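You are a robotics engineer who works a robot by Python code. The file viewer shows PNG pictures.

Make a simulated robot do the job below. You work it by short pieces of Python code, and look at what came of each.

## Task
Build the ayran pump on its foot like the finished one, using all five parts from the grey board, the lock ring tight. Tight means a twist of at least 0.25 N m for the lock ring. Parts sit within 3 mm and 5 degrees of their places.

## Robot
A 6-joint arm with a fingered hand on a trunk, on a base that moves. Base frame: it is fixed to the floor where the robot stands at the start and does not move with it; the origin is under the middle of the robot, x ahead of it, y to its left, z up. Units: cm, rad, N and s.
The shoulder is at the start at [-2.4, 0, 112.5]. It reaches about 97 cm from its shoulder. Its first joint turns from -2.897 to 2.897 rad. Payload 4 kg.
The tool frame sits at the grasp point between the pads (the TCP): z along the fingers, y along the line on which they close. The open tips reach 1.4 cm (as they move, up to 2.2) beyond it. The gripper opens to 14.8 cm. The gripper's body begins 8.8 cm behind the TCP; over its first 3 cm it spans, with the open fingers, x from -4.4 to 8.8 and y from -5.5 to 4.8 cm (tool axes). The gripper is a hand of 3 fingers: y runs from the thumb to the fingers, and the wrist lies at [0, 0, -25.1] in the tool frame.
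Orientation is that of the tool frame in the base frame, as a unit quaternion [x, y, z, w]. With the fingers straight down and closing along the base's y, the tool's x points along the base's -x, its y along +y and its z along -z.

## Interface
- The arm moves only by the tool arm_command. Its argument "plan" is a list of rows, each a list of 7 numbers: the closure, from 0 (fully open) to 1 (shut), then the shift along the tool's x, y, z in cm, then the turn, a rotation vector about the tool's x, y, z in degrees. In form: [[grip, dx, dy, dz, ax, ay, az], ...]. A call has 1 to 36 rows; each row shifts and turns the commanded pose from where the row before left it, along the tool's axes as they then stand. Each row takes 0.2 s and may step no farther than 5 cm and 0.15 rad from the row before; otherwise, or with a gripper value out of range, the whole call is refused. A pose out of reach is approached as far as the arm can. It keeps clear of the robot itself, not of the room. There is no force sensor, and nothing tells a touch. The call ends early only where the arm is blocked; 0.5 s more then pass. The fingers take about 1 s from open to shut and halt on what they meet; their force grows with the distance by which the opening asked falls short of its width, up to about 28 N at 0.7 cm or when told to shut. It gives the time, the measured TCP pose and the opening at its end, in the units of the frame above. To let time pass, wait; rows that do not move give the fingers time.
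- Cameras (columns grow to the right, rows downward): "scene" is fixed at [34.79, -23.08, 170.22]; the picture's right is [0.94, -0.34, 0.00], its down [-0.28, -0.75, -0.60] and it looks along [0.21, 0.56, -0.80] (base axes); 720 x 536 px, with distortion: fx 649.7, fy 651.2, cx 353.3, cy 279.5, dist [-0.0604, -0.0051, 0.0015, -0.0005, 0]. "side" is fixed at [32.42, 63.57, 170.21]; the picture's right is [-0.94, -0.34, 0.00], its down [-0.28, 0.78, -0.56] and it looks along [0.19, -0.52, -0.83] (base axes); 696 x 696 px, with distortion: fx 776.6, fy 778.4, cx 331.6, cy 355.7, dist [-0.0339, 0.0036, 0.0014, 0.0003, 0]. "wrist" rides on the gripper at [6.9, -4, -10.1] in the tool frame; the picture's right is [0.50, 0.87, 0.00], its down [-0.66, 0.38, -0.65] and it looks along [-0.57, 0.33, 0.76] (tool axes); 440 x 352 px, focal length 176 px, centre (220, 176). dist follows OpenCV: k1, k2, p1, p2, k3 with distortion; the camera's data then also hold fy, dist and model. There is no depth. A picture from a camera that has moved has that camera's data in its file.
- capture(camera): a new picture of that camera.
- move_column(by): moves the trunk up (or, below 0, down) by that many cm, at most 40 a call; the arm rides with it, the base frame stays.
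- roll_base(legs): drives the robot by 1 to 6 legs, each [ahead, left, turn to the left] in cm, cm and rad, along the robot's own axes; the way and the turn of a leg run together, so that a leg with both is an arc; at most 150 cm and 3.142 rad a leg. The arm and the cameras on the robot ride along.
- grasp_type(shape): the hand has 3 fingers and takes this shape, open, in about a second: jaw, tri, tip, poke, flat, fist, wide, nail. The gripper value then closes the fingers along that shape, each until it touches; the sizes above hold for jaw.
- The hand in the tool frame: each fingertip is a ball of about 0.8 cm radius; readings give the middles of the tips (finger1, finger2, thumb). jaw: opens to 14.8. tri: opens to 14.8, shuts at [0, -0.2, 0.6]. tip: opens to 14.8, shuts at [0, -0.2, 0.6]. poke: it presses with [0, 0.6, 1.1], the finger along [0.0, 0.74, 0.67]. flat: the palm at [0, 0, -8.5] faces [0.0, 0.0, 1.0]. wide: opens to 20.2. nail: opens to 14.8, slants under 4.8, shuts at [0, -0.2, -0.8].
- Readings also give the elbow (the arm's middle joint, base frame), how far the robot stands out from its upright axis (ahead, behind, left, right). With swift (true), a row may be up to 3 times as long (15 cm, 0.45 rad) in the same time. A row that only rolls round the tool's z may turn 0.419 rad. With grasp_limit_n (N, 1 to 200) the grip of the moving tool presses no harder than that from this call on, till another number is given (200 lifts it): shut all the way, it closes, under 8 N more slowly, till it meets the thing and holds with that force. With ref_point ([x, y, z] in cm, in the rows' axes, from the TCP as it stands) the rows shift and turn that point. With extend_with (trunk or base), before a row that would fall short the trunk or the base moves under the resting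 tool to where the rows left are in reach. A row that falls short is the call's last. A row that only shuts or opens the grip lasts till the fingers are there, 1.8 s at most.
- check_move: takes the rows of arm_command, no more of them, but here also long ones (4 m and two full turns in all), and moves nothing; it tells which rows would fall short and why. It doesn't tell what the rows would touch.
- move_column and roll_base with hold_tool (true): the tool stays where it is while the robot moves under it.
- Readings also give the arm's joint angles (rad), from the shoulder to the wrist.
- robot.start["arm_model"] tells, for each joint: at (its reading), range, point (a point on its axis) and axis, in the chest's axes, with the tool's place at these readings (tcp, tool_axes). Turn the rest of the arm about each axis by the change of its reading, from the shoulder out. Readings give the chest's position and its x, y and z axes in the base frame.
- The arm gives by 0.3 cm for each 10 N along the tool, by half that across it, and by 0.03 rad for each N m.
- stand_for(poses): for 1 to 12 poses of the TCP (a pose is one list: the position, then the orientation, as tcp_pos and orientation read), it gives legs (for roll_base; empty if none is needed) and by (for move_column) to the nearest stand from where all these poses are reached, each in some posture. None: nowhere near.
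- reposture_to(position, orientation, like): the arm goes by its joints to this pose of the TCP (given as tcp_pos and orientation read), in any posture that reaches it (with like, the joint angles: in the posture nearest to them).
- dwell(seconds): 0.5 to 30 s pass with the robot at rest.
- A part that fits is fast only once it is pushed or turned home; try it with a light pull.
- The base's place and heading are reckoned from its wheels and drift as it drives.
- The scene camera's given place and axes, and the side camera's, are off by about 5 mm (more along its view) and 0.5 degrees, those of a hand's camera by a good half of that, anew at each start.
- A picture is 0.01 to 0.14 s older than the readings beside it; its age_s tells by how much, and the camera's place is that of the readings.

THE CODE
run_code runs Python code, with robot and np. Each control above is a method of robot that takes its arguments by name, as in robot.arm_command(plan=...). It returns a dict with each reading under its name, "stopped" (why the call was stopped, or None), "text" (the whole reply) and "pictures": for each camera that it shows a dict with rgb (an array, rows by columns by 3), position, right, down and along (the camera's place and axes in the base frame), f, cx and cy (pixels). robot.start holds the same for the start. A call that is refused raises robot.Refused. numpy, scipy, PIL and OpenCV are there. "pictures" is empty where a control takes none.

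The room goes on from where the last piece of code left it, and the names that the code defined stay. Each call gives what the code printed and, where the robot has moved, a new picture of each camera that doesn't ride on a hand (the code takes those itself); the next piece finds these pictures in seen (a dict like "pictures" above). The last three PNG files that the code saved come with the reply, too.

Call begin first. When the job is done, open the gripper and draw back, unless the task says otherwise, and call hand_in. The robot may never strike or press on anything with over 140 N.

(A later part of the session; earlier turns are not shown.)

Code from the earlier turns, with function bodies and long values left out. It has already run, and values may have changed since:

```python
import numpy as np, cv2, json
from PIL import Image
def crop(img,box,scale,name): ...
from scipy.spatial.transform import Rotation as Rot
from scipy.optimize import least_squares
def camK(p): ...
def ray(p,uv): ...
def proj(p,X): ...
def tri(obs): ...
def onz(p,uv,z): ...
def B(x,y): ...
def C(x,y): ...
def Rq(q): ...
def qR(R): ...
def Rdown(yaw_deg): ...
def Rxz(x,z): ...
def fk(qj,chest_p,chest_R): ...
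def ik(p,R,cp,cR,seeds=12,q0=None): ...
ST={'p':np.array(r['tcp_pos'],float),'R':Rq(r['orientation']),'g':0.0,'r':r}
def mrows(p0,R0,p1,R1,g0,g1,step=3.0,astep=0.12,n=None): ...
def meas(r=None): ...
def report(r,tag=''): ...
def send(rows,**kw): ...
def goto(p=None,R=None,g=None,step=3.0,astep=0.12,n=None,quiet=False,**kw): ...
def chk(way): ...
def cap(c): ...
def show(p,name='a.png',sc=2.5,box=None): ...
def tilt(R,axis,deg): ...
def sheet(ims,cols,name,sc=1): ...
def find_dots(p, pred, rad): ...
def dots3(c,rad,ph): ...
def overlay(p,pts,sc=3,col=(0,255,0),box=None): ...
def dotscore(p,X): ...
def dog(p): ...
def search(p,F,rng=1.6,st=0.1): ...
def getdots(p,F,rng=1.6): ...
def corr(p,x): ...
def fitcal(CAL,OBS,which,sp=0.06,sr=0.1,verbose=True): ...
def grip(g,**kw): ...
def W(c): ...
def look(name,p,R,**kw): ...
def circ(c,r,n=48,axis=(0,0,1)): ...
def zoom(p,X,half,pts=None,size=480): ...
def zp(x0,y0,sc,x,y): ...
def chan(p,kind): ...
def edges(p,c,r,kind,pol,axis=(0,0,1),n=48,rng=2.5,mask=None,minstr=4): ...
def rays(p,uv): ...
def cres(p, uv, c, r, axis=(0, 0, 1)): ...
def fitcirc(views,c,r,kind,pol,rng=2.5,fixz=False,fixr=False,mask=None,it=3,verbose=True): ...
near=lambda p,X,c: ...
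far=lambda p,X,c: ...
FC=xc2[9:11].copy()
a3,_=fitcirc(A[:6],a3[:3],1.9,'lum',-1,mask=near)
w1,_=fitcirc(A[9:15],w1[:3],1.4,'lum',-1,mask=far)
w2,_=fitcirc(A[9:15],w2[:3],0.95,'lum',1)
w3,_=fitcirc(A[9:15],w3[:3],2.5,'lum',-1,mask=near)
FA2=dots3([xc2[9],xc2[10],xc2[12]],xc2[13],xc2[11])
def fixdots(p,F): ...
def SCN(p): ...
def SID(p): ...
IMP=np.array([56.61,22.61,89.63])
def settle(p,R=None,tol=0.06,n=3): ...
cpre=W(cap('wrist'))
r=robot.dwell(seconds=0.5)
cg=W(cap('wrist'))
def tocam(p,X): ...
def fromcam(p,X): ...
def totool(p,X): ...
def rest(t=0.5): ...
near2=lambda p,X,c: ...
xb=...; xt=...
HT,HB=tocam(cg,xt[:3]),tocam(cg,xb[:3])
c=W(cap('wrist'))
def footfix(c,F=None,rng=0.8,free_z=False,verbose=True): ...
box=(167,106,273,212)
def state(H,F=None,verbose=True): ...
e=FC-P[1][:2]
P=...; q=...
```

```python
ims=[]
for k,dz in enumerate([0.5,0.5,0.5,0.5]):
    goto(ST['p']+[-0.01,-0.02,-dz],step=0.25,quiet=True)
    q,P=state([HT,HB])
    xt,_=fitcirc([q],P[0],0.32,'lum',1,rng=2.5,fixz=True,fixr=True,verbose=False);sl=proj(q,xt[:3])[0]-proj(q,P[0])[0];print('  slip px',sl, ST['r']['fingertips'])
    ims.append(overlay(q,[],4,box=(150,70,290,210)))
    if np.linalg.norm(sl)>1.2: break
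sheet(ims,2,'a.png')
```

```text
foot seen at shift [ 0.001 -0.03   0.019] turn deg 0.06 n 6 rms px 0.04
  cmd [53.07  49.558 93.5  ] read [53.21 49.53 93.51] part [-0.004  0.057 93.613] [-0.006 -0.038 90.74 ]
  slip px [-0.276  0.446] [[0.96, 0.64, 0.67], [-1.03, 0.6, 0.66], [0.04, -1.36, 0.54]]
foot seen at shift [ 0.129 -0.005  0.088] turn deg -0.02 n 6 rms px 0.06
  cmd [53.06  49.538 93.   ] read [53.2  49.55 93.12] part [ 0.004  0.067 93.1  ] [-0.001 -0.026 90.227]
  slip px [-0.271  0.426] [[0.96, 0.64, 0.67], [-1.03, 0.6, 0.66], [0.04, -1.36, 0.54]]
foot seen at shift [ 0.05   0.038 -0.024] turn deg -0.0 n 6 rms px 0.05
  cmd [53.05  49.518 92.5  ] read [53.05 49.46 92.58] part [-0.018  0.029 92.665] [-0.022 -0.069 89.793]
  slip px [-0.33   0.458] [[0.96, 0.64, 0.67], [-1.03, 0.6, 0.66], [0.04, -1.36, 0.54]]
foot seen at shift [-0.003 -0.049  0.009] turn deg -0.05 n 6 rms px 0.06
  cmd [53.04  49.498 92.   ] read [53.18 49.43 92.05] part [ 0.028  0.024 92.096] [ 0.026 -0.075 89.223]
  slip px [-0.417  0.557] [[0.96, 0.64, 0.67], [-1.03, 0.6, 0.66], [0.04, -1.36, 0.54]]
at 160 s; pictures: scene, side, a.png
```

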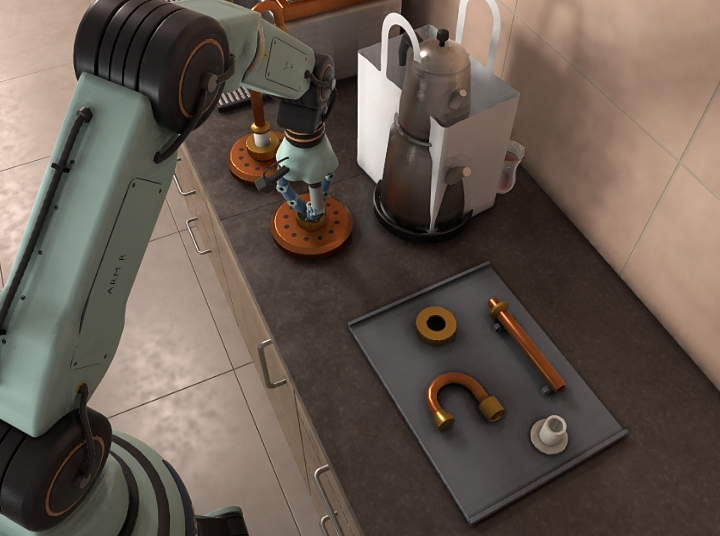

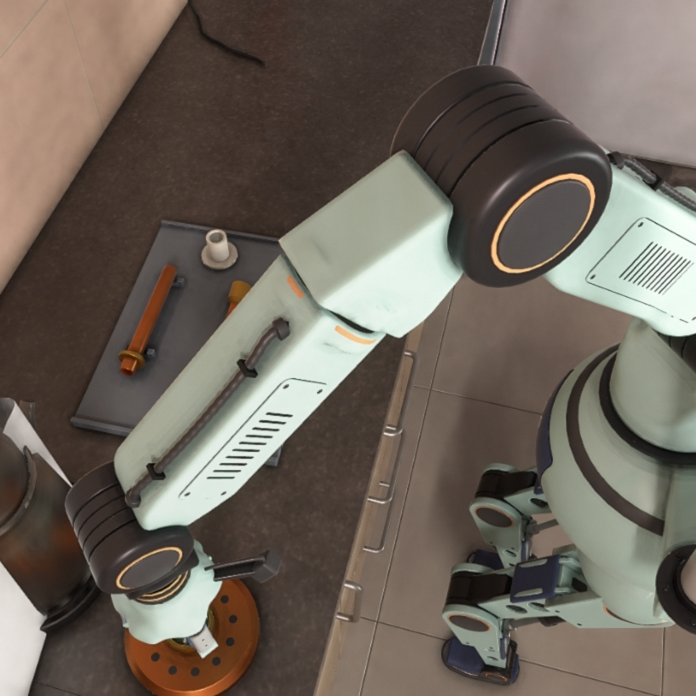

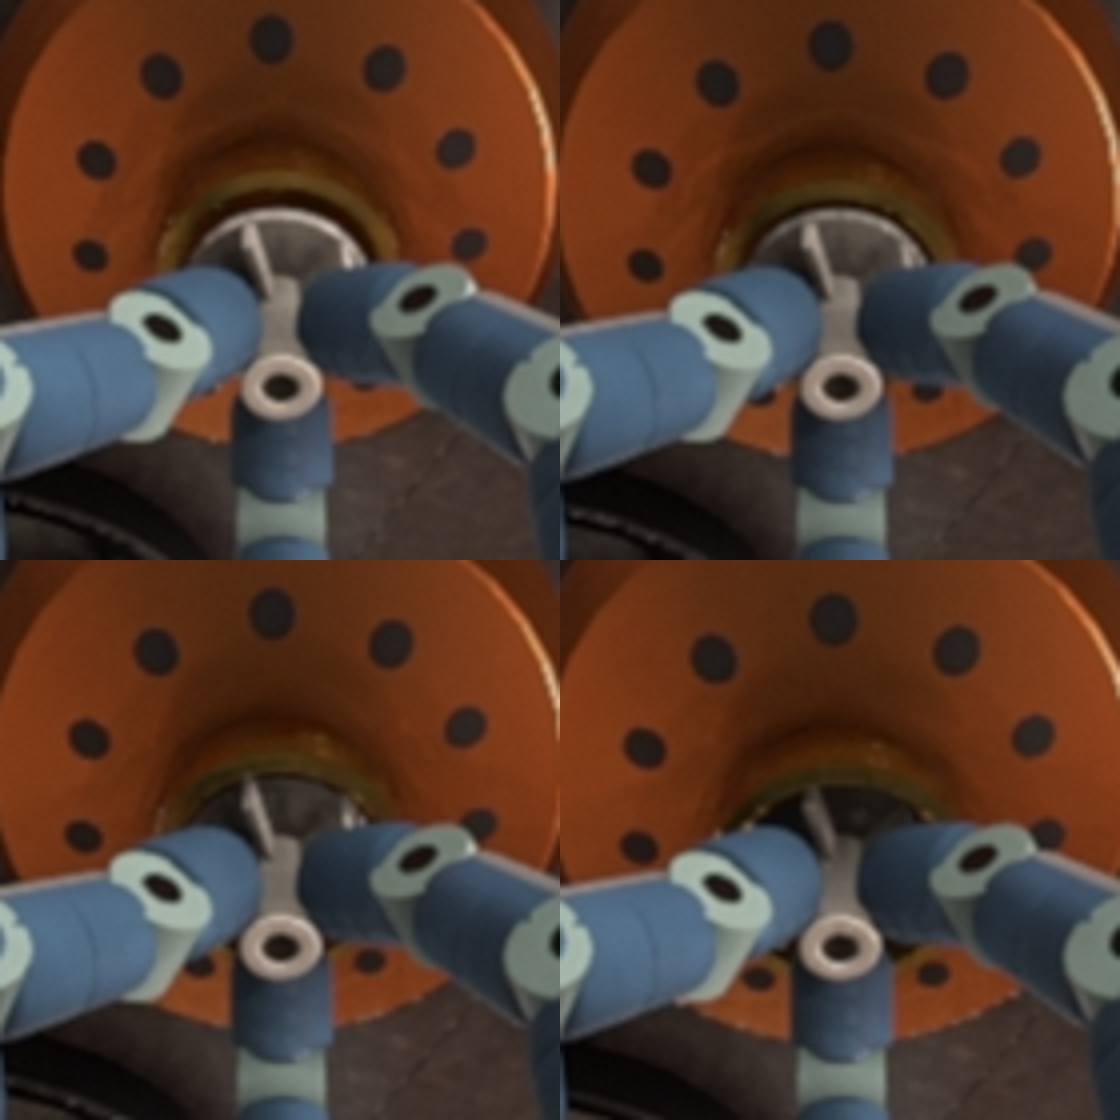

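```python
goto(ST['p']+[0,0,-0.35],step=0.2,quiet=True)
q,P=state([HT,HB])
xt,_=fitcirc([q],P[0],0.32,'lum',1,rng=2.5,fixz=True,fixr=True,verbose=False);print('slip',proj(q,xt[:3])[0]-proj(q,P[0])[0])
r=grip(0.86);rest()
goto(ST['p']+[0,0,1.5],step=0.7,quiet=True)
grip(0.5)
views=[]
for p,R in [([52.5,49,95.5],Rdown(0)),([52.5,49,95.5],Rdown(70)),([52.5,49,95.5],Rdown(-60))]:
    c=W(look('imp',p,R));q,x=footfix(c);views.append(q)
xt,_=fitcirc(views,[*FC,91.45],0.32,'lum',1,rng=2.5)
xo,_=fitcirc(views,xt[:3],0.66,'lum',-1,rng=1.5)
sheet([zoom(v,[*FC,90.3],4) for v in views],3,'a.png')
```

```text
foot seen at shift [ 0.016 -0.074  0.009] turn deg -0.0 n 6 rms px 0.05
  cmd [53.04  49.498 91.65 ] read [53.13 49.33 91.65] part [ 0.016  0.029 91.731] [ 0.016 -0.072 88.859]
slip [-0.73  -0.011]
foot seen at shift [ 0.059 -0.109 -0.025] turn deg -0.03 n 10 rms px 0.07
foot seen at shift [ 0.028 -0.091  0.019] turn deg 0.05 n 10 rms px 0.07
foot seen at shift [-0.005 -0.003  0.016] turn deg -0.03 n 11 rms px 0.06
[53.086 49.48  91.453  0.299] n [48, 48, 48] med 0.1
[53.07  49.487 91.476  0.75 ] n [45, 47, 47] med 0.1
at 174 s; pictures: scene, side, a.png
```

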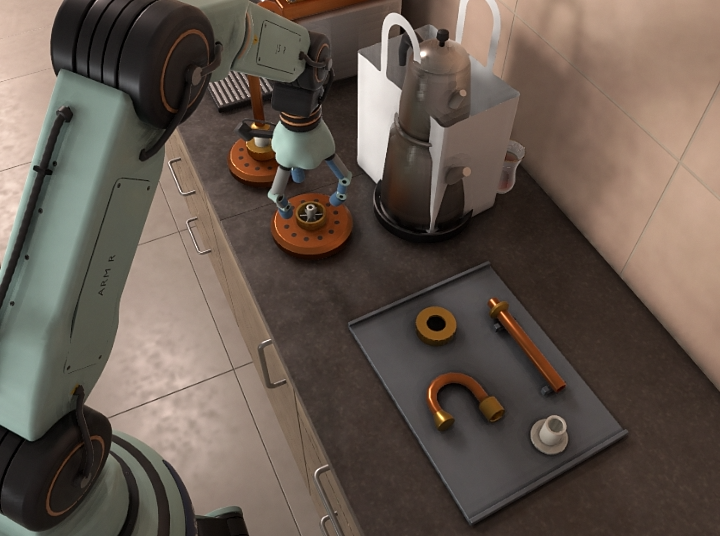

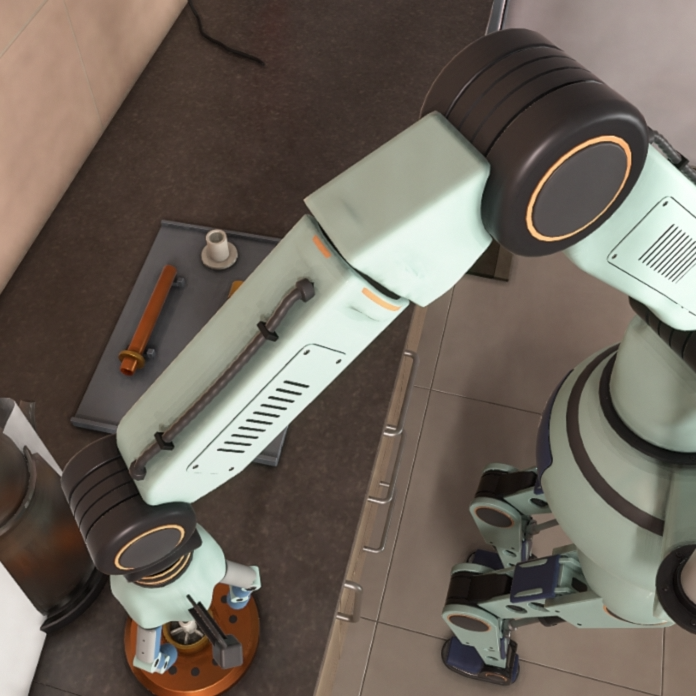

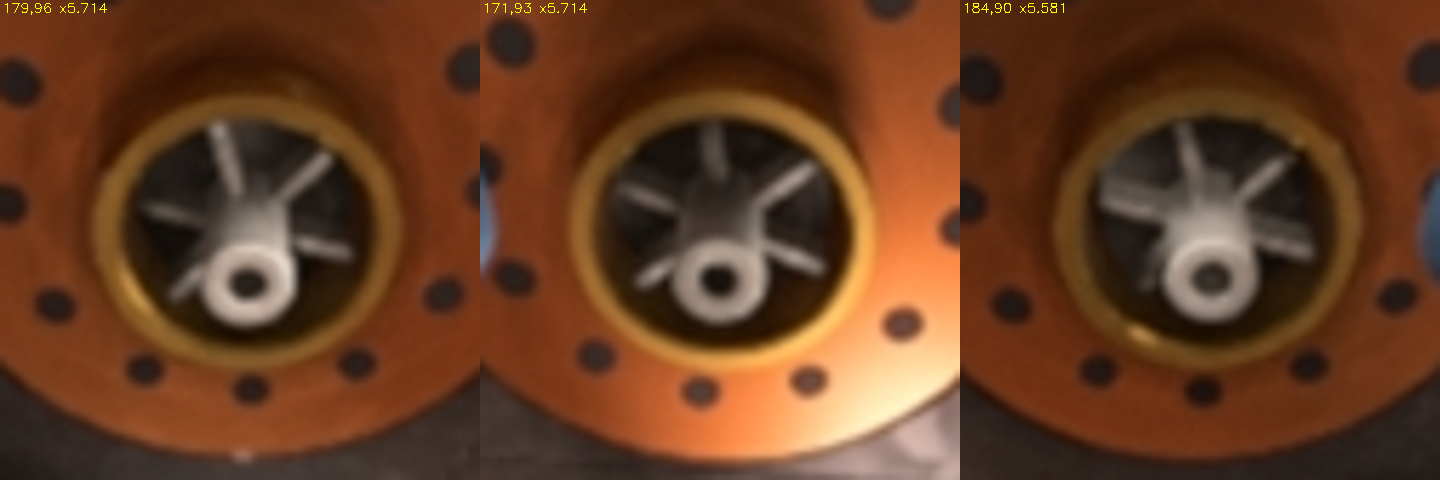

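```python
goto([FC[0],FC[1],94.5],Rdown(0),quiet=True)
grip(0.985,grasp_limit_n=20)
for z in (93.2,92.9,92.7,92.5,92.35):
    goto([FC[0],FC[1],z],step=0.3,quiet=True);rest();c=W(cap('wrist'));q,x=footfix(c,verbose=False)
    print(z,ST['r']['tcp_pos'],'cam z',q['position'][2].round(3),ST['r']['fingertips'])
show(q,'b.png',4,(110,40,330,220))
goto([FC[0],FC[1],95],step=1,quiet=True);grip(0.5)
views=[]
for p,R in [([52.5,49,95.5],Rdown(0)),([52.5,49,95.5],Rdown(80))]:
    c=W(look('imp',p,R));q,x=footfix(c);views.append(q)
xt,_=fitcirc(views,[*FC,91.45],0.32,'lum',1,rng=2.5)
xo,_=fitcirc(views,xt[:3],0.72,'lum',-1,rng=1.5)
sheet([zoom(v,[*FC,90.3],4) for v in views],2,'a.png')
```

```text
93.2 [53.24, 49.32, 93.3] cam z 103.297 [[0.5, 0.51, 0.67], [-0.65, 0.34, 0.54], [-0.14, -0.46, 0.62]]
92.9 [53.17, 49.36, 93.2] cam z 103.204 [[0.41, 0.37, 0.73], [-0.65, 0.34, 0.54], [-0.14, -0.46, 0.62]]
92.7 [53.18, 49.39, 93.18] cam z 103.183 [[0.36, 0.39, 0.63], [-0.65, 0.34, 0.54], [-0.14, -0.46, 0.62]]
92.5 [53.17, 49.41, 93.16] cam z 103.164 [[0.36, 0.39, 0.63], [-0.65, 0.34, 0.54], [-0.14, -0.46, 0.62]]
92.35 [53.18, 49.41, 93.16] cam z 103.159 [[0.36, 0.39, 0.63], [-0.65, 0.34, 0.54], [-0.14, -0.46, 0.62]]
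foot seen at shift [ 0.037 -0.132  0.094] turn deg -0.01 n 10 rms px 0.09
foot seen at shift [-0.01   0.094  0.112] turn deg -0.07 n 10 rms px 0.1
[53.077 49.475 91.438  0.295] n [48, 48] med 0.09
[53.063 49.486 91.469  0.746] n [46, 46] med 0.11
at 191 s; pictures: scene, side, b.png, a.png
```

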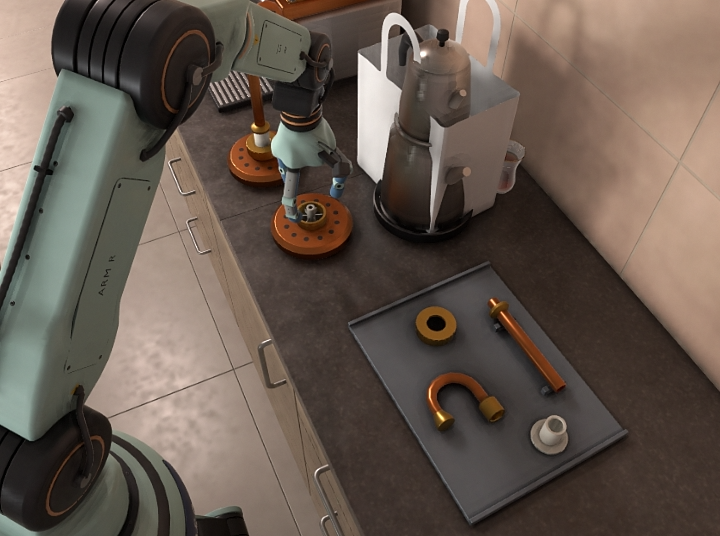

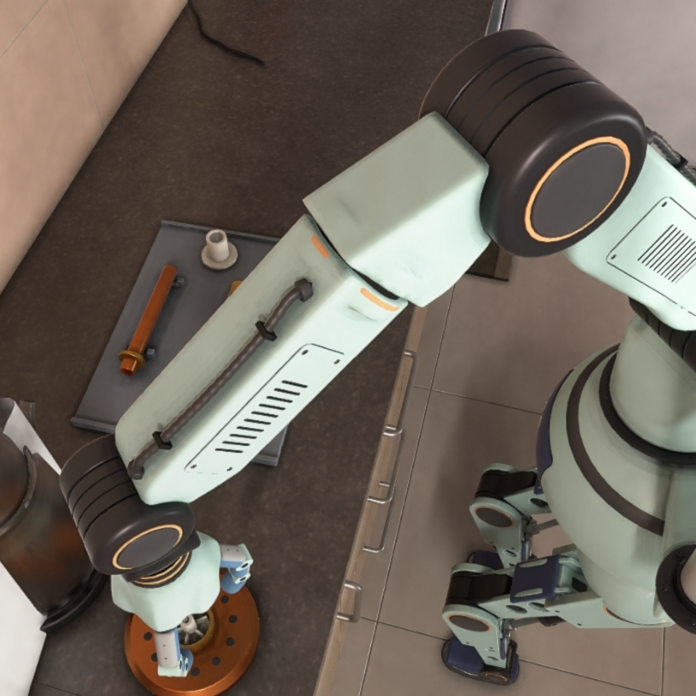

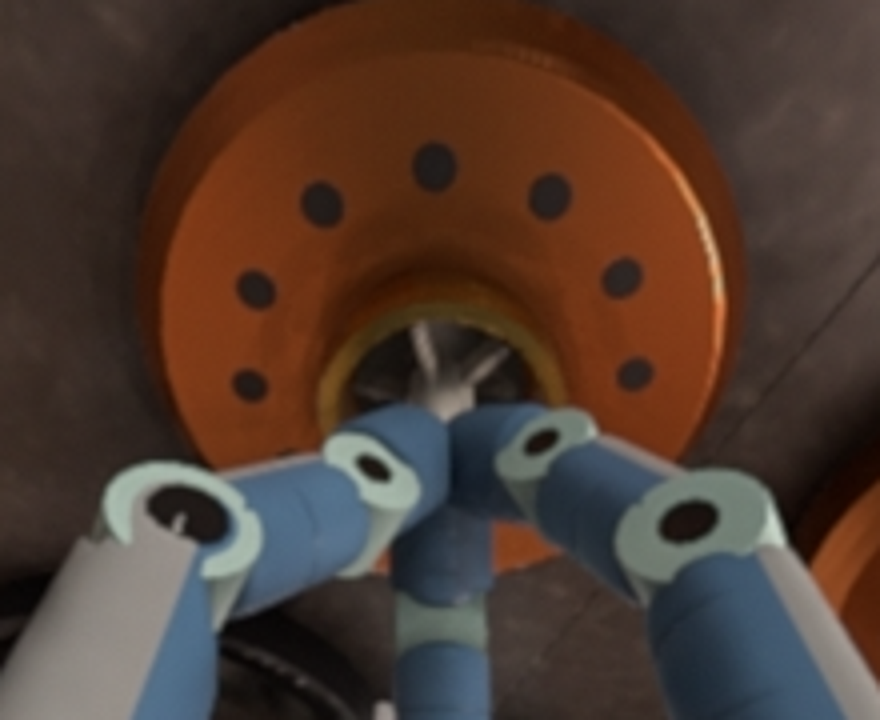

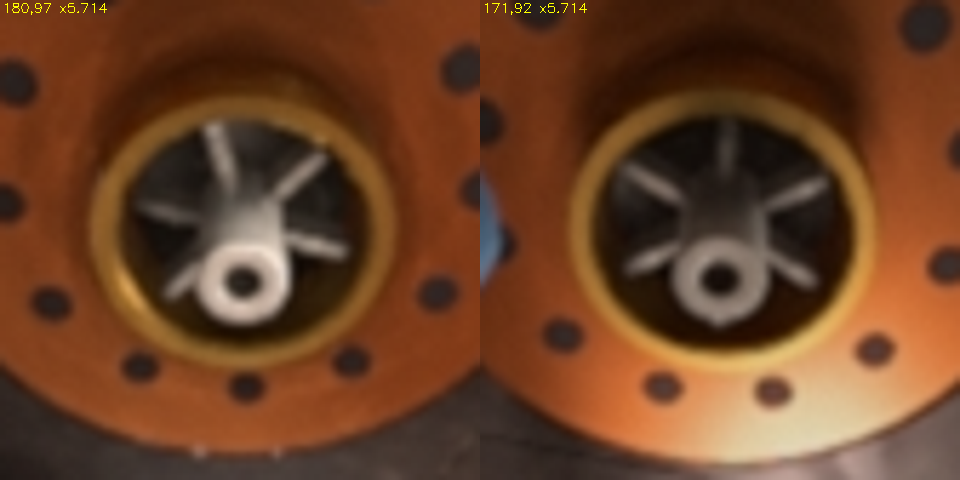

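```python
WH=np.array([71.9,1.76,90.92])
goto([53,44,101],Rdown(20),quiet=True)
goto([60,20,102],Rdown(0),quiet=True)
grip(0.63)
goto([WH[0],WH[1],96],Rdown(0),quiet=True);rest();c=W(cap('wrist'))
x,_=fitcirc([c],w2[:3],w2[3],'lum',1,fixz=True,fixr=True)
goto([WH[0],WH[1],90.2],step=1.5);rest();cpre=W(cap('wrist'))
x,_=fitcirc([cpre],w2[:3],w2[3],'lum',1,fixz=True,fixr=True);x,_=fitcirc([cpre],w1[:3],w1[3],'lum',-1,fixz=True,fixr=True,mask=far);x,_=fitcirc([cpre],w3[:3],w3[3],'lum',-1,fixz=True,fixr=True,mask=near2)
print(ST['r']['tcp_pos'])
show(cpre)
```

```text
[71.866  1.771 90.876  0.995] n [48] med 0.2
 t 200.5 pos [72.01  1.78 90.29] err [0.11 0.02 0.09] rerr [ 0.    -0.115  0.   ] w 5.39 q [ 0.14   0.7    0.     1.449  0.024  0.86  -1.724] 
[71.835  1.797 90.876  0.995] n [44] med 0.21
[71.889  1.776 90.941  1.415] n [24] med 0.09
[71.887  1.792 87.124  2.553] n [16] med 0.16
[72.0, 1.78, 90.32]
at 201 s; pictures: scene, side, a.png
```

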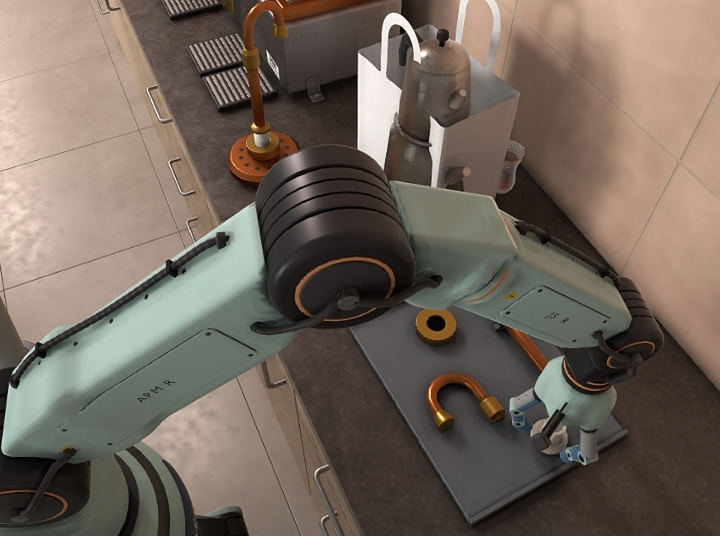

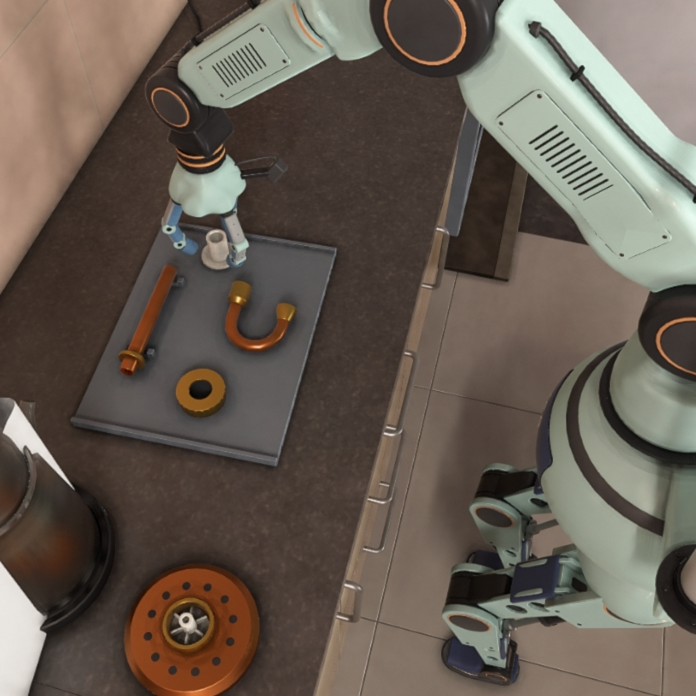

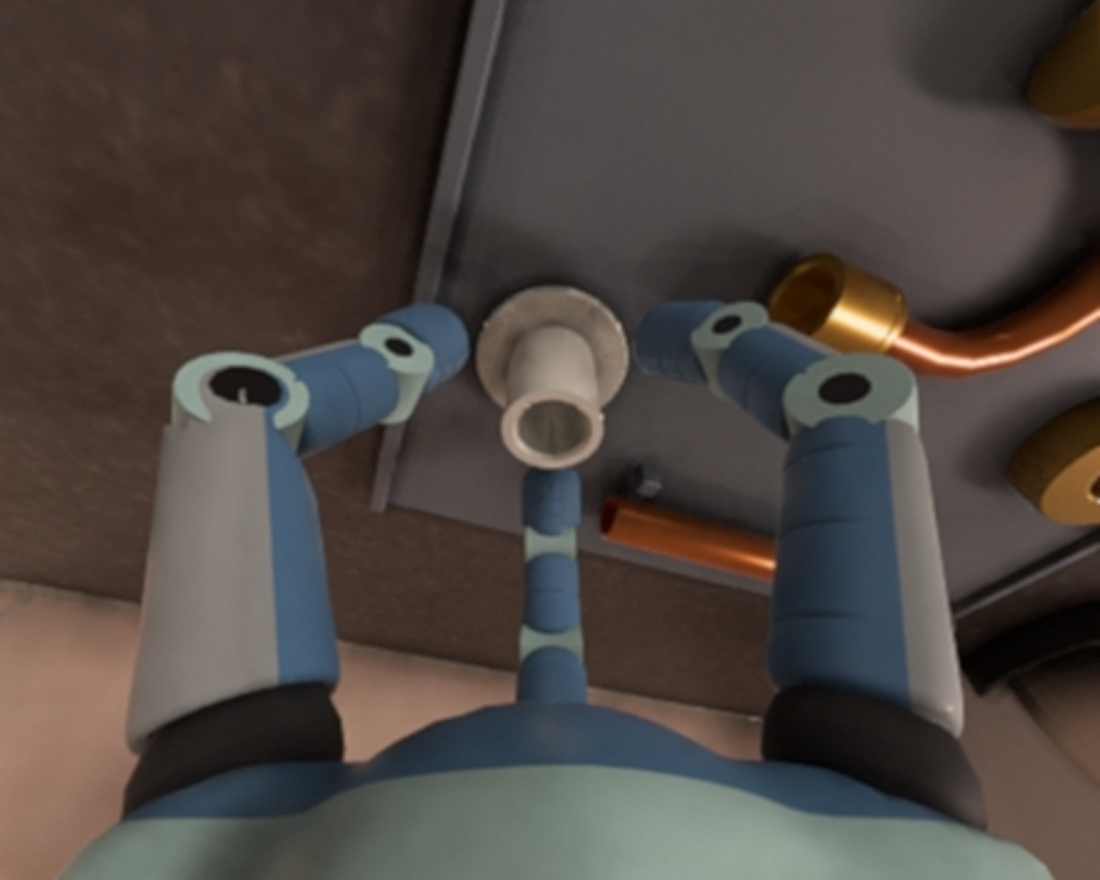

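```python
goto(ST['p']+[-0.06,0,0],quiet=True);rest();cpre=W(cap('wrist'))
r=grip(1.0,grasp_limit_n=7.5);rest();report(ST['r']);print(ST['r']['fingertips'])
cg=W(cap('wrist'))
for c in (cpre,cg):
    xi,_=fitcirc([c],w2[:3],w2[3],'lum',1,fixz=True,fixr=True);xt,_=fitcirc([c],w1[:3],w1[3],'lum',-1,fixz=True,fixr=True,mask=far);xb,_=fitcirc([c],w3[:3],w3[3],'lum',-1,fixz=True,fixr=True,mask=near2)
    print(totool(c,xt[:3]),totool(c,xb[:3]))
HT,HB=tocam(cg,xt[:3]),tocam(cg,xb[:3])
goto(ST['p']+[0,0,2],step=0.8,quiet=True);goto(ST['p']+[0,0,8],quiet=True)
goto([56,30,100],quiet=True)
rest();cS=SCN(cap('scene'))
goto([FC[0],FC[1],97.5],quiet=True)
q,P=state([HT,HB])
box=(150,90,290,230)
sheet([overlay(cpre,[],4,box=box),overlay(cg,[],4,box=box),overlay(q,[],4,box=box)],3,'a.png')
Image.fromarray(zoom(cS,[56,30,98],6,size=700)).save('b.png')
```

```text
t 204.0 pos [72.    1.77 90.25] err [0.16 0.01 0.05] rerr [ 0.    -0.115  0.   ] w 2.11 q [ 0.14   0.7    0.     1.45   0.024  0.857 -1.724] 
[[1.72, 1.0, 0.55], [-1.83, 1.09, 0.53], [0.02, -1.36, 0.57]]
[71.826  1.797 90.876  0.995] n [46] med 0.19
[71.884  1.768 90.941  1.415] n [24] med 0.1
[71.888  1.788 87.124  2.553] n [16] med 0.15
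[ 0.115 -0.012 -0.621] [0.119 0.008 3.196]
[71.755  2.079 90.876  0.995] n [48] med 0.33
[71.788  2.02  90.941  1.415] n [24] med 0.11
[71.836  2.032 87.124  2.553] n [16] med 0.1
[ 0.21   0.25  -0.692] [0.171 0.262 3.126]
foot seen at shift [ 0.049 -0.069 -0.001] turn deg -0.02 n 7 rms px 0.02
  cmd [53.049 49.471 97.5  ] read [53.33 49.32 97.66] part [ 0.222  0.299 98.501] [ 0.267  0.316 94.684]
at 212 s; pictures: scene, side, a.png, b.png
```

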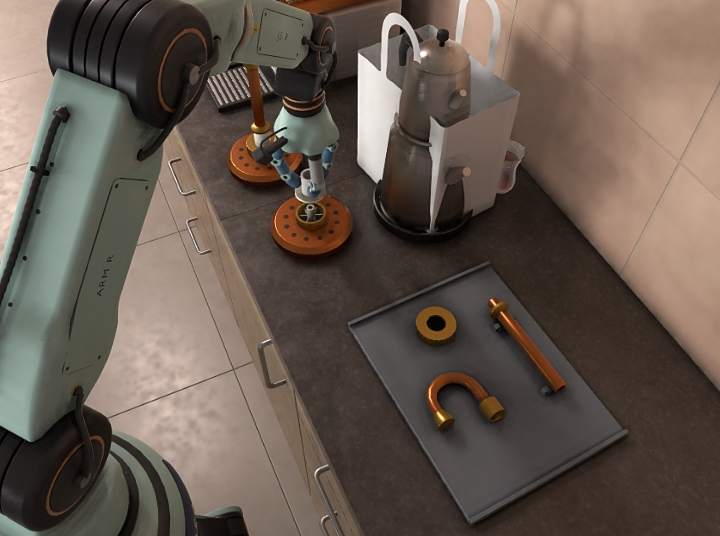

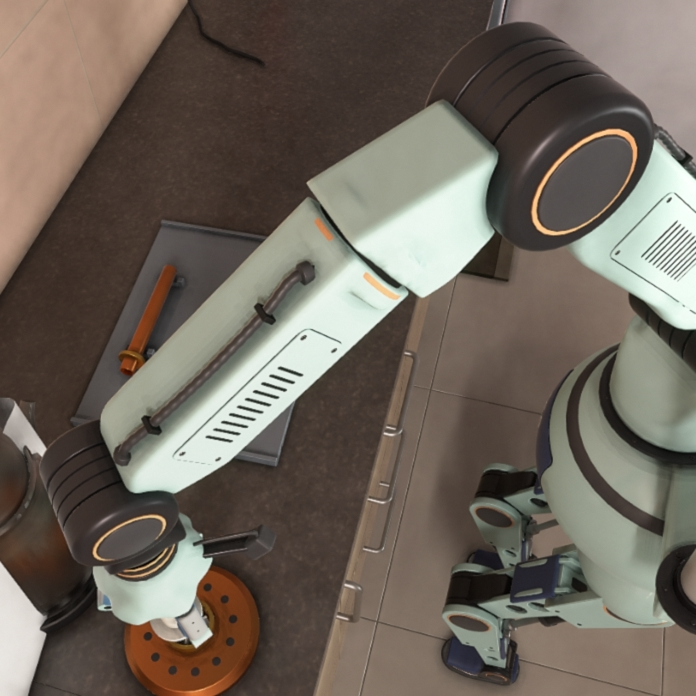

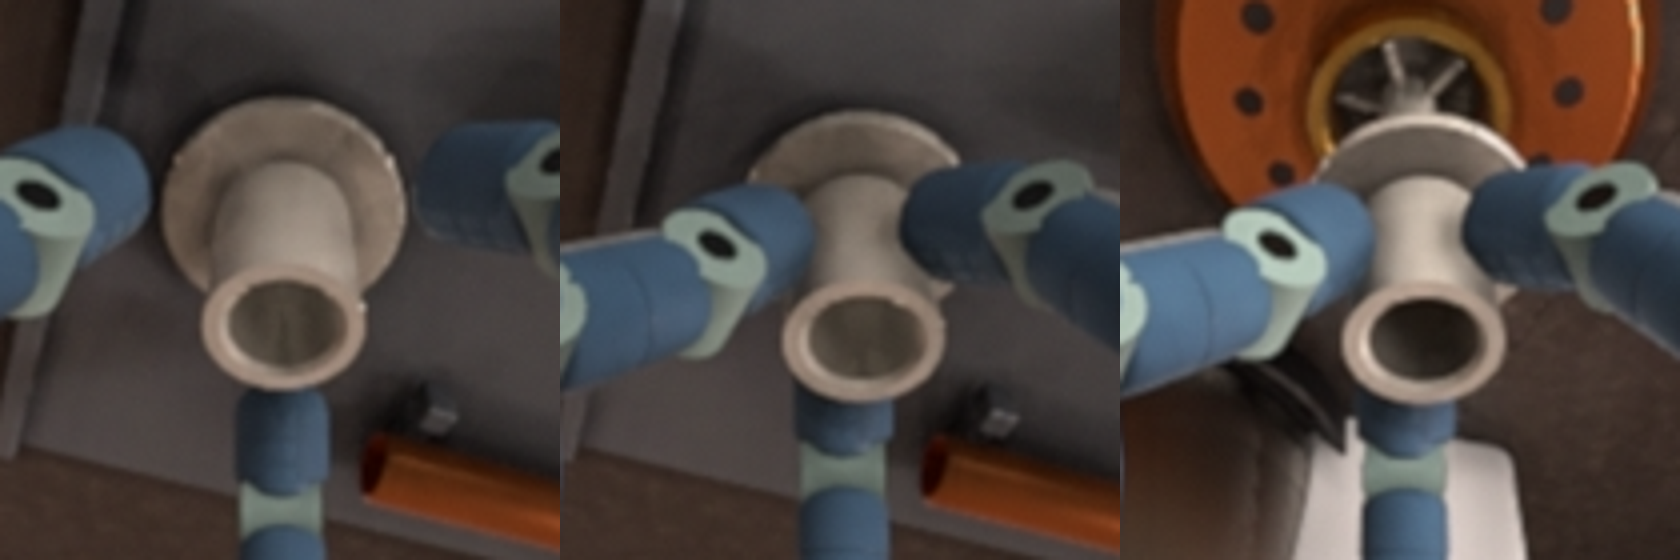

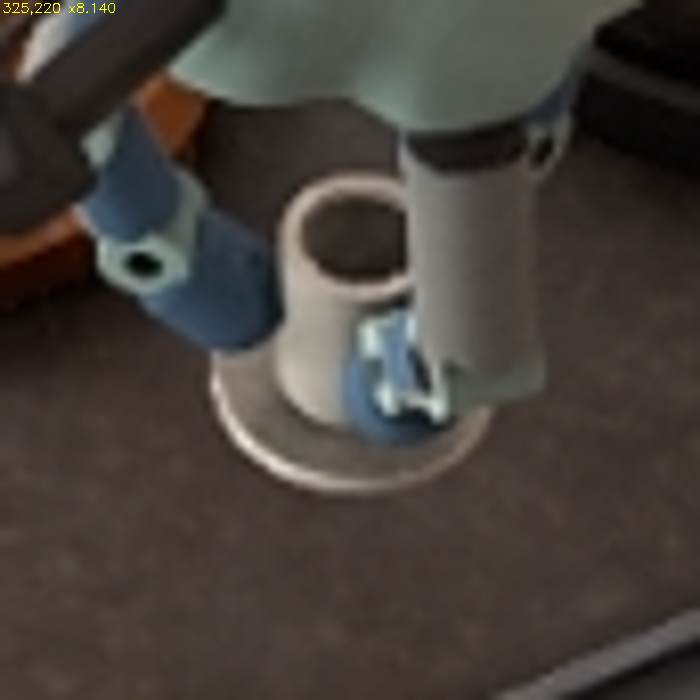

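```python
def align(H,ztarget,k=1,n=3,tol=0.05,F=None,verbose=True):
    """move so that held point H[k] is on the foot's axis at height ztarget"""
    for i in range(n):
        q,P=state(H,F,verbose=False);e=np.r_[FC,ztarget]-P[k]
        if np.linalg.norm(e[:2])<tol and abs(e[2])<0.1: break
        goto(ST['p']+e*[0.85,0.85,1],step=0.8,quiet=True)
    else: q,P=state(H,F,verbose=False)
    if verbose: print('cmd',ST['p'],'read',ST['r']['tcp_pos'],'part',*[np.r_[p[:2]-FC,p[2]] for p in P])
    return q,P
q,P=align([HT,HB],92.6)
q,P=align([HT,HB],91.2)
cS=SCN(cap('scene'));cD=SID(cap('side'))
pts=np.vstack([circ(P[1],2.5,24),circ(P[0],1.37,16)])
sheet([zoom(v,[*FC,92],5,pts,560) for v in (q,cS,cD)],3,'a.png')
```

```text
cmd [52.818 49.213 95.415] read [53.06, 48.96, 95.58] part [-0.083  0.002 96.405] [-0.036  0.013 92.588]
cmd [52.905 49.138 94.101] read [53.16, 49.12, 94.2] part [-0.088  0.024 95.023] [-0.036  0.039 91.206]
at 217 s; pictures: scene, side, a.png
```

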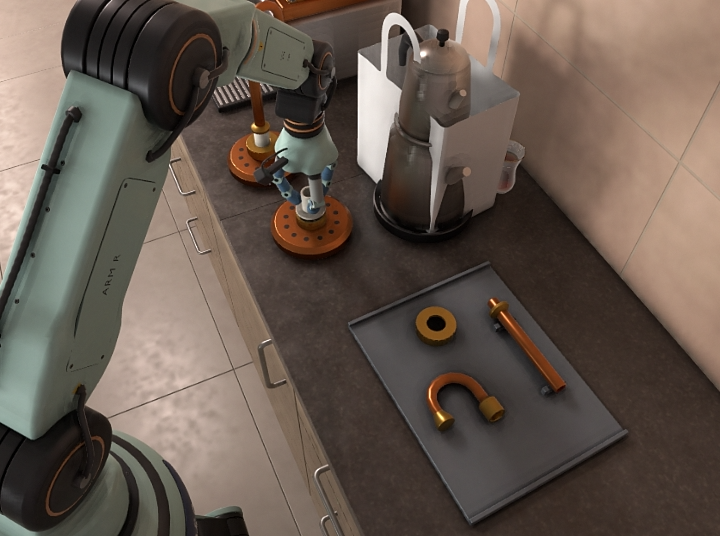

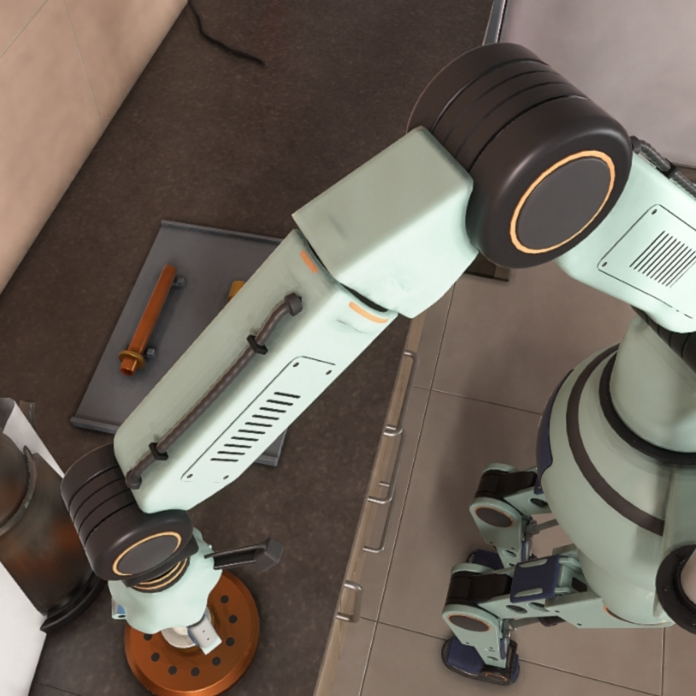

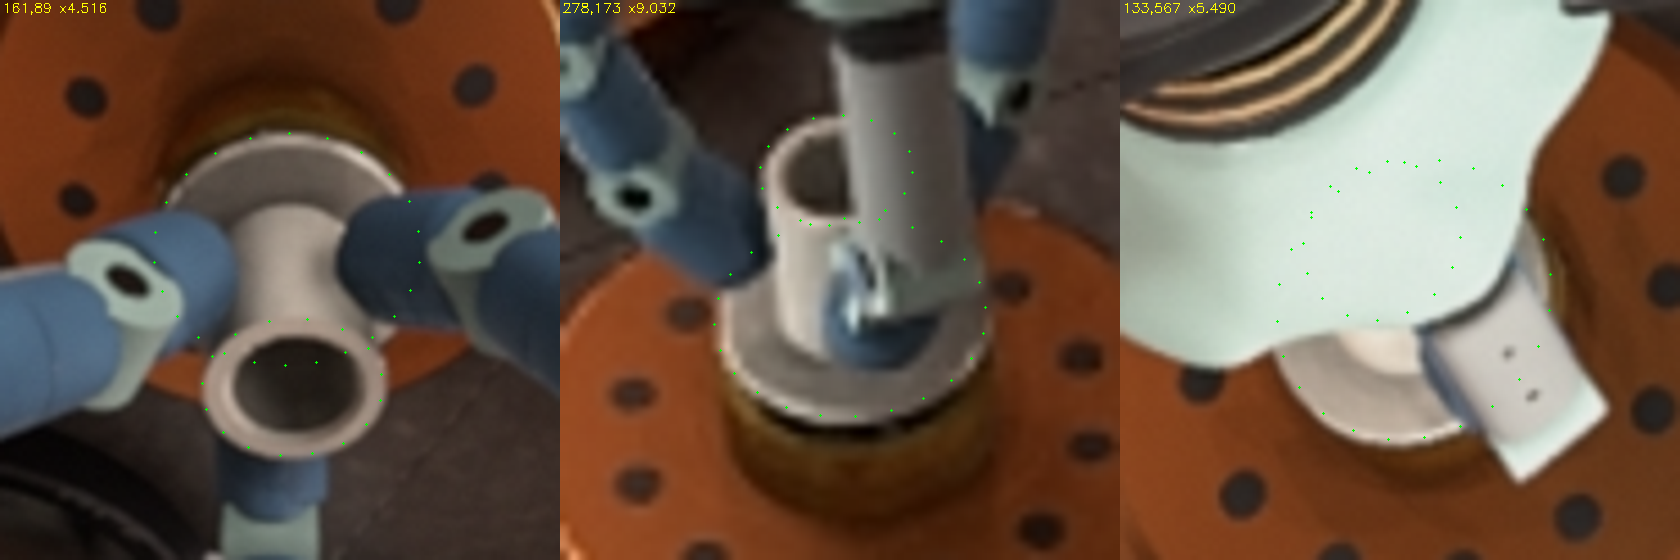

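```python
def slipW(q,P):
    xt,_=fitcirc([q],P[0],1.415,'lum',-1,rng=2.5,fixz=True,fixr=True,mask=far,verbose=False);return proj(q,xt[:3])[0]-proj(q,P[0])[0]
print(slipW(q,P))
for k in range(5):
    goto(ST['p']+[0.005,-0.005,-0.2],quiet=True);q,P=state([HT,HB]);sl=slipW(q,P);print('  slip',sl,' gap cmd',(P[1][2]-ST['p'][2]).round(3))
    if np.linalg.norm(sl)>1.5 or P[1][2]-ST['p'][2]>-2.65: break
cS=SCN(cap('scene'))
sheet([zoom(v,[*FC,92],5,None,560) for v in (q,cS)],2,'a.png')
```

```text
[0.275 0.138]
foot seen at shift [ 0.084 -0.122  0.047] turn deg -0.01 n 6 rms px 0.07
  cmd [52.91  49.133 93.901] read [53.02 49.02 94.  ] part [-0.09   0.021 94.814] [-0.035  0.039 90.997]
  slip [0.245 0.163]  gap cmd -2.903
foot seen at shift [-0. -0.  0.] turn deg 0.0 n 5 rms px 0.63
  cmd [52.915 49.128 93.701] read [53.   48.97 93.73] part [-0.035 -0.088 94.609] [ 0.01  -0.075 90.792]
  slip [0.072 0.115]  gap cmd -2.909
foot seen at shift [ 0.024 -0.005 -0.1  ] turn deg 0.09 n 5 rms px 0.07
  cmd [52.92  49.123 93.501] read [53.   49.01 93.62] part [-0.113 -0.066 94.387] [-0.062 -0.054 90.57 ]
  slip [0.081 0.09 ]  gap cmd -2.931
foot seen at shift [-0. -0.  0.] turn deg 0.0 n 5 rms px 0.73
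  cmd [52.925 49.118 93.301] read [53.07 48.91 93.48] part [-0.037 -0.065 94.284] [ 0.012 -0.052 90.467]
  slip [-0.068  0.673]  gap cmd -2.834
foot seen at shift [-0. -0.  0.] turn deg 0.0 n 5 rms px 0.73
  cmd [52.93  49.113 93.101] read [53.07 48.91 93.43] part [-0.042 -0.057 94.242] [ 0.009 -0.041 90.425]
  slip [-0.035  1.181]  gap cmd -2.676
at 222 s; pictures: scene, side, a.png
```

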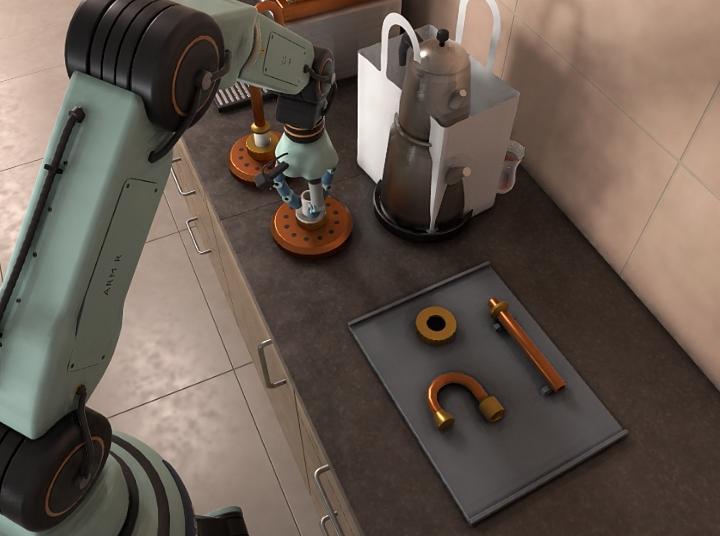

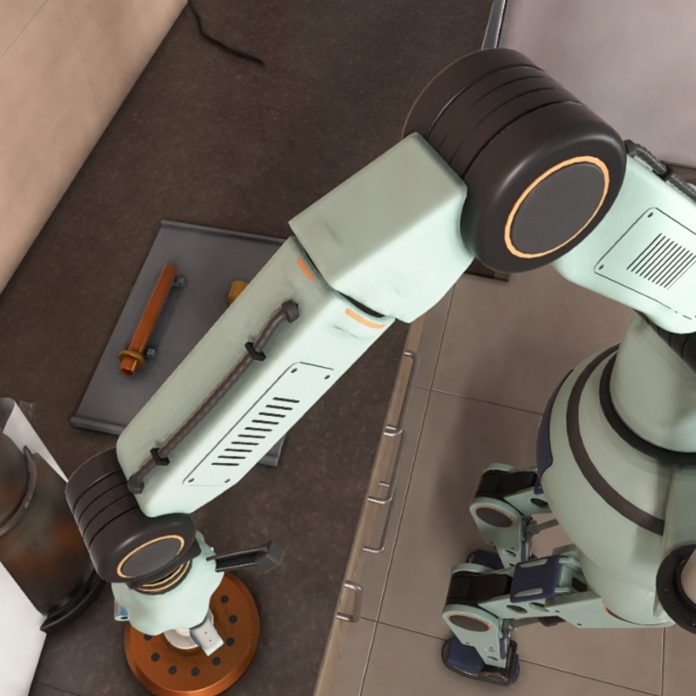

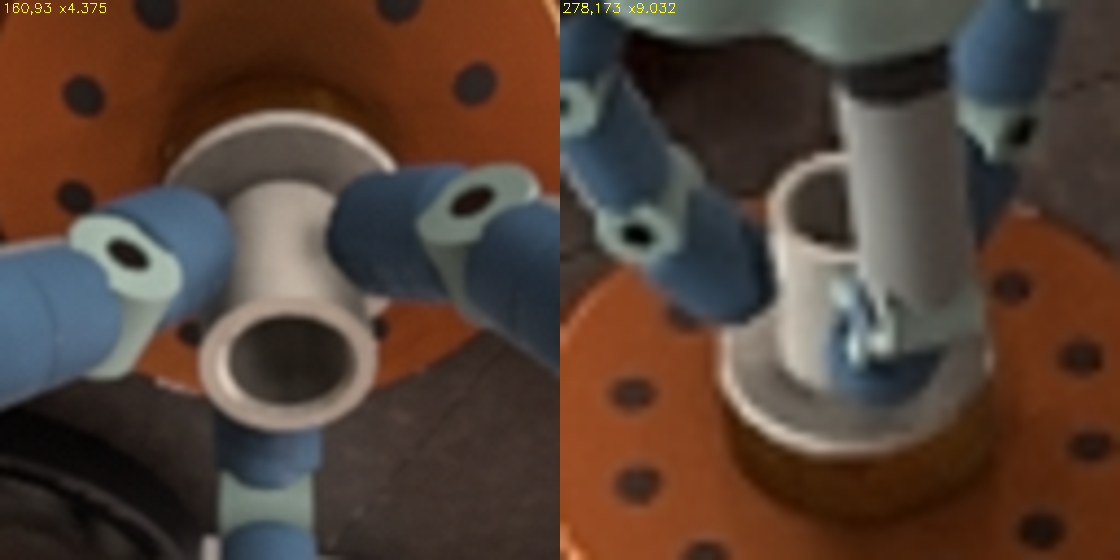

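```python
def footfix(c,F=None,rng=0.8,verbose=True):
    F=FA2 if F is None else F
    o,uv=getdots(c,F,rng);ok=np.isfinite(uv[:,0])
    if ok.sum()<3:
        print('too few dots',ok.sum());return c,np.zeros(4)
    ctr=F.mean(0)
    def f(x):
        x=x-1
        G=(F-ctr)@Rot.from_rotvec([0,0,x[3]]).as_matrix().T+ctr+x[:3]
        return np.r_[(proj(c,G[ok])-uv[ok]).ravel()/0.15,x[2]/0.08]
    r=least_squares(f,np.r_[o[:2],0,0]+1,loss='soft_l1');x=r.x-1
    q=dict(c);q['position']=c['position']-x[:3]
    rms=np.sqrt(np.mean(r.fun**2))*0.15
    if verbose or rms>0.3 or np.linalg.norm(x[:2])>0.35 or abs(x[3])>0.02: print('foot seen at shift',x[:3],'turn deg',np.degrees(x[3]).round(2),'n',ok.sum(),'rms px',rms.round(2))
    return q,x
goto(ST['p']+[0,0,0.2],quiet=True)
send([[g,0,0,0,0,0,0] for g in (0.7,)]);ST['g']=0.7;rest()
goto(ST['p']+[0,0,4.5],step=1.5,quiet=True);grip(0.5)
def inspect(z,yaws=(0,75,-60),xy=(52.5,49)):
    vs=[]
    for y in yaws:
        c=W(look('insp',[xy[0],xy[1],z],Rdown(y)));q,x=footfix(c);vs.append(q)
    return vs
vs=inspect(98)
xt,_=fitcirc(vs,[*FC,94.4],1.415,'b',-1,rng=2.5,mask=far);xi,_=fitcirc(vs,[*FC,94.35],0.995,'lum',1,rng=2.5);xb,_=fitcirc(vs,[*FC,90.6],2.55,'b',-1,rng=2.5,mask=near)
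print(FC)
sheet([zoom(v,[*FC,92],5,None,560) for v in vs],3,'a.png')
```

```text
foot seen at shift [0.11  0.045 0.006] turn deg 0.0 n 11 rms px 0.09
foot seen at shift [ 0.023 -0.06  -0.06 ] turn deg 0.01 n 9 rms px 0.09
foot seen at shift [-0.075 -0.027  0.013] turn deg 0.07 n 11 rms px 0.08
[53.053 49.473 94.175  1.414] n [24, 19, 24] med 0.1
[53.    49.491 94.076  0.971] n [48, 48, 48] med 0.2
[53.018 49.486 90.417  2.57 ] n [27, 27, 27] med 0.1
[53.049 49.471]
at 235 s; pictures: scene, side, a.png
```

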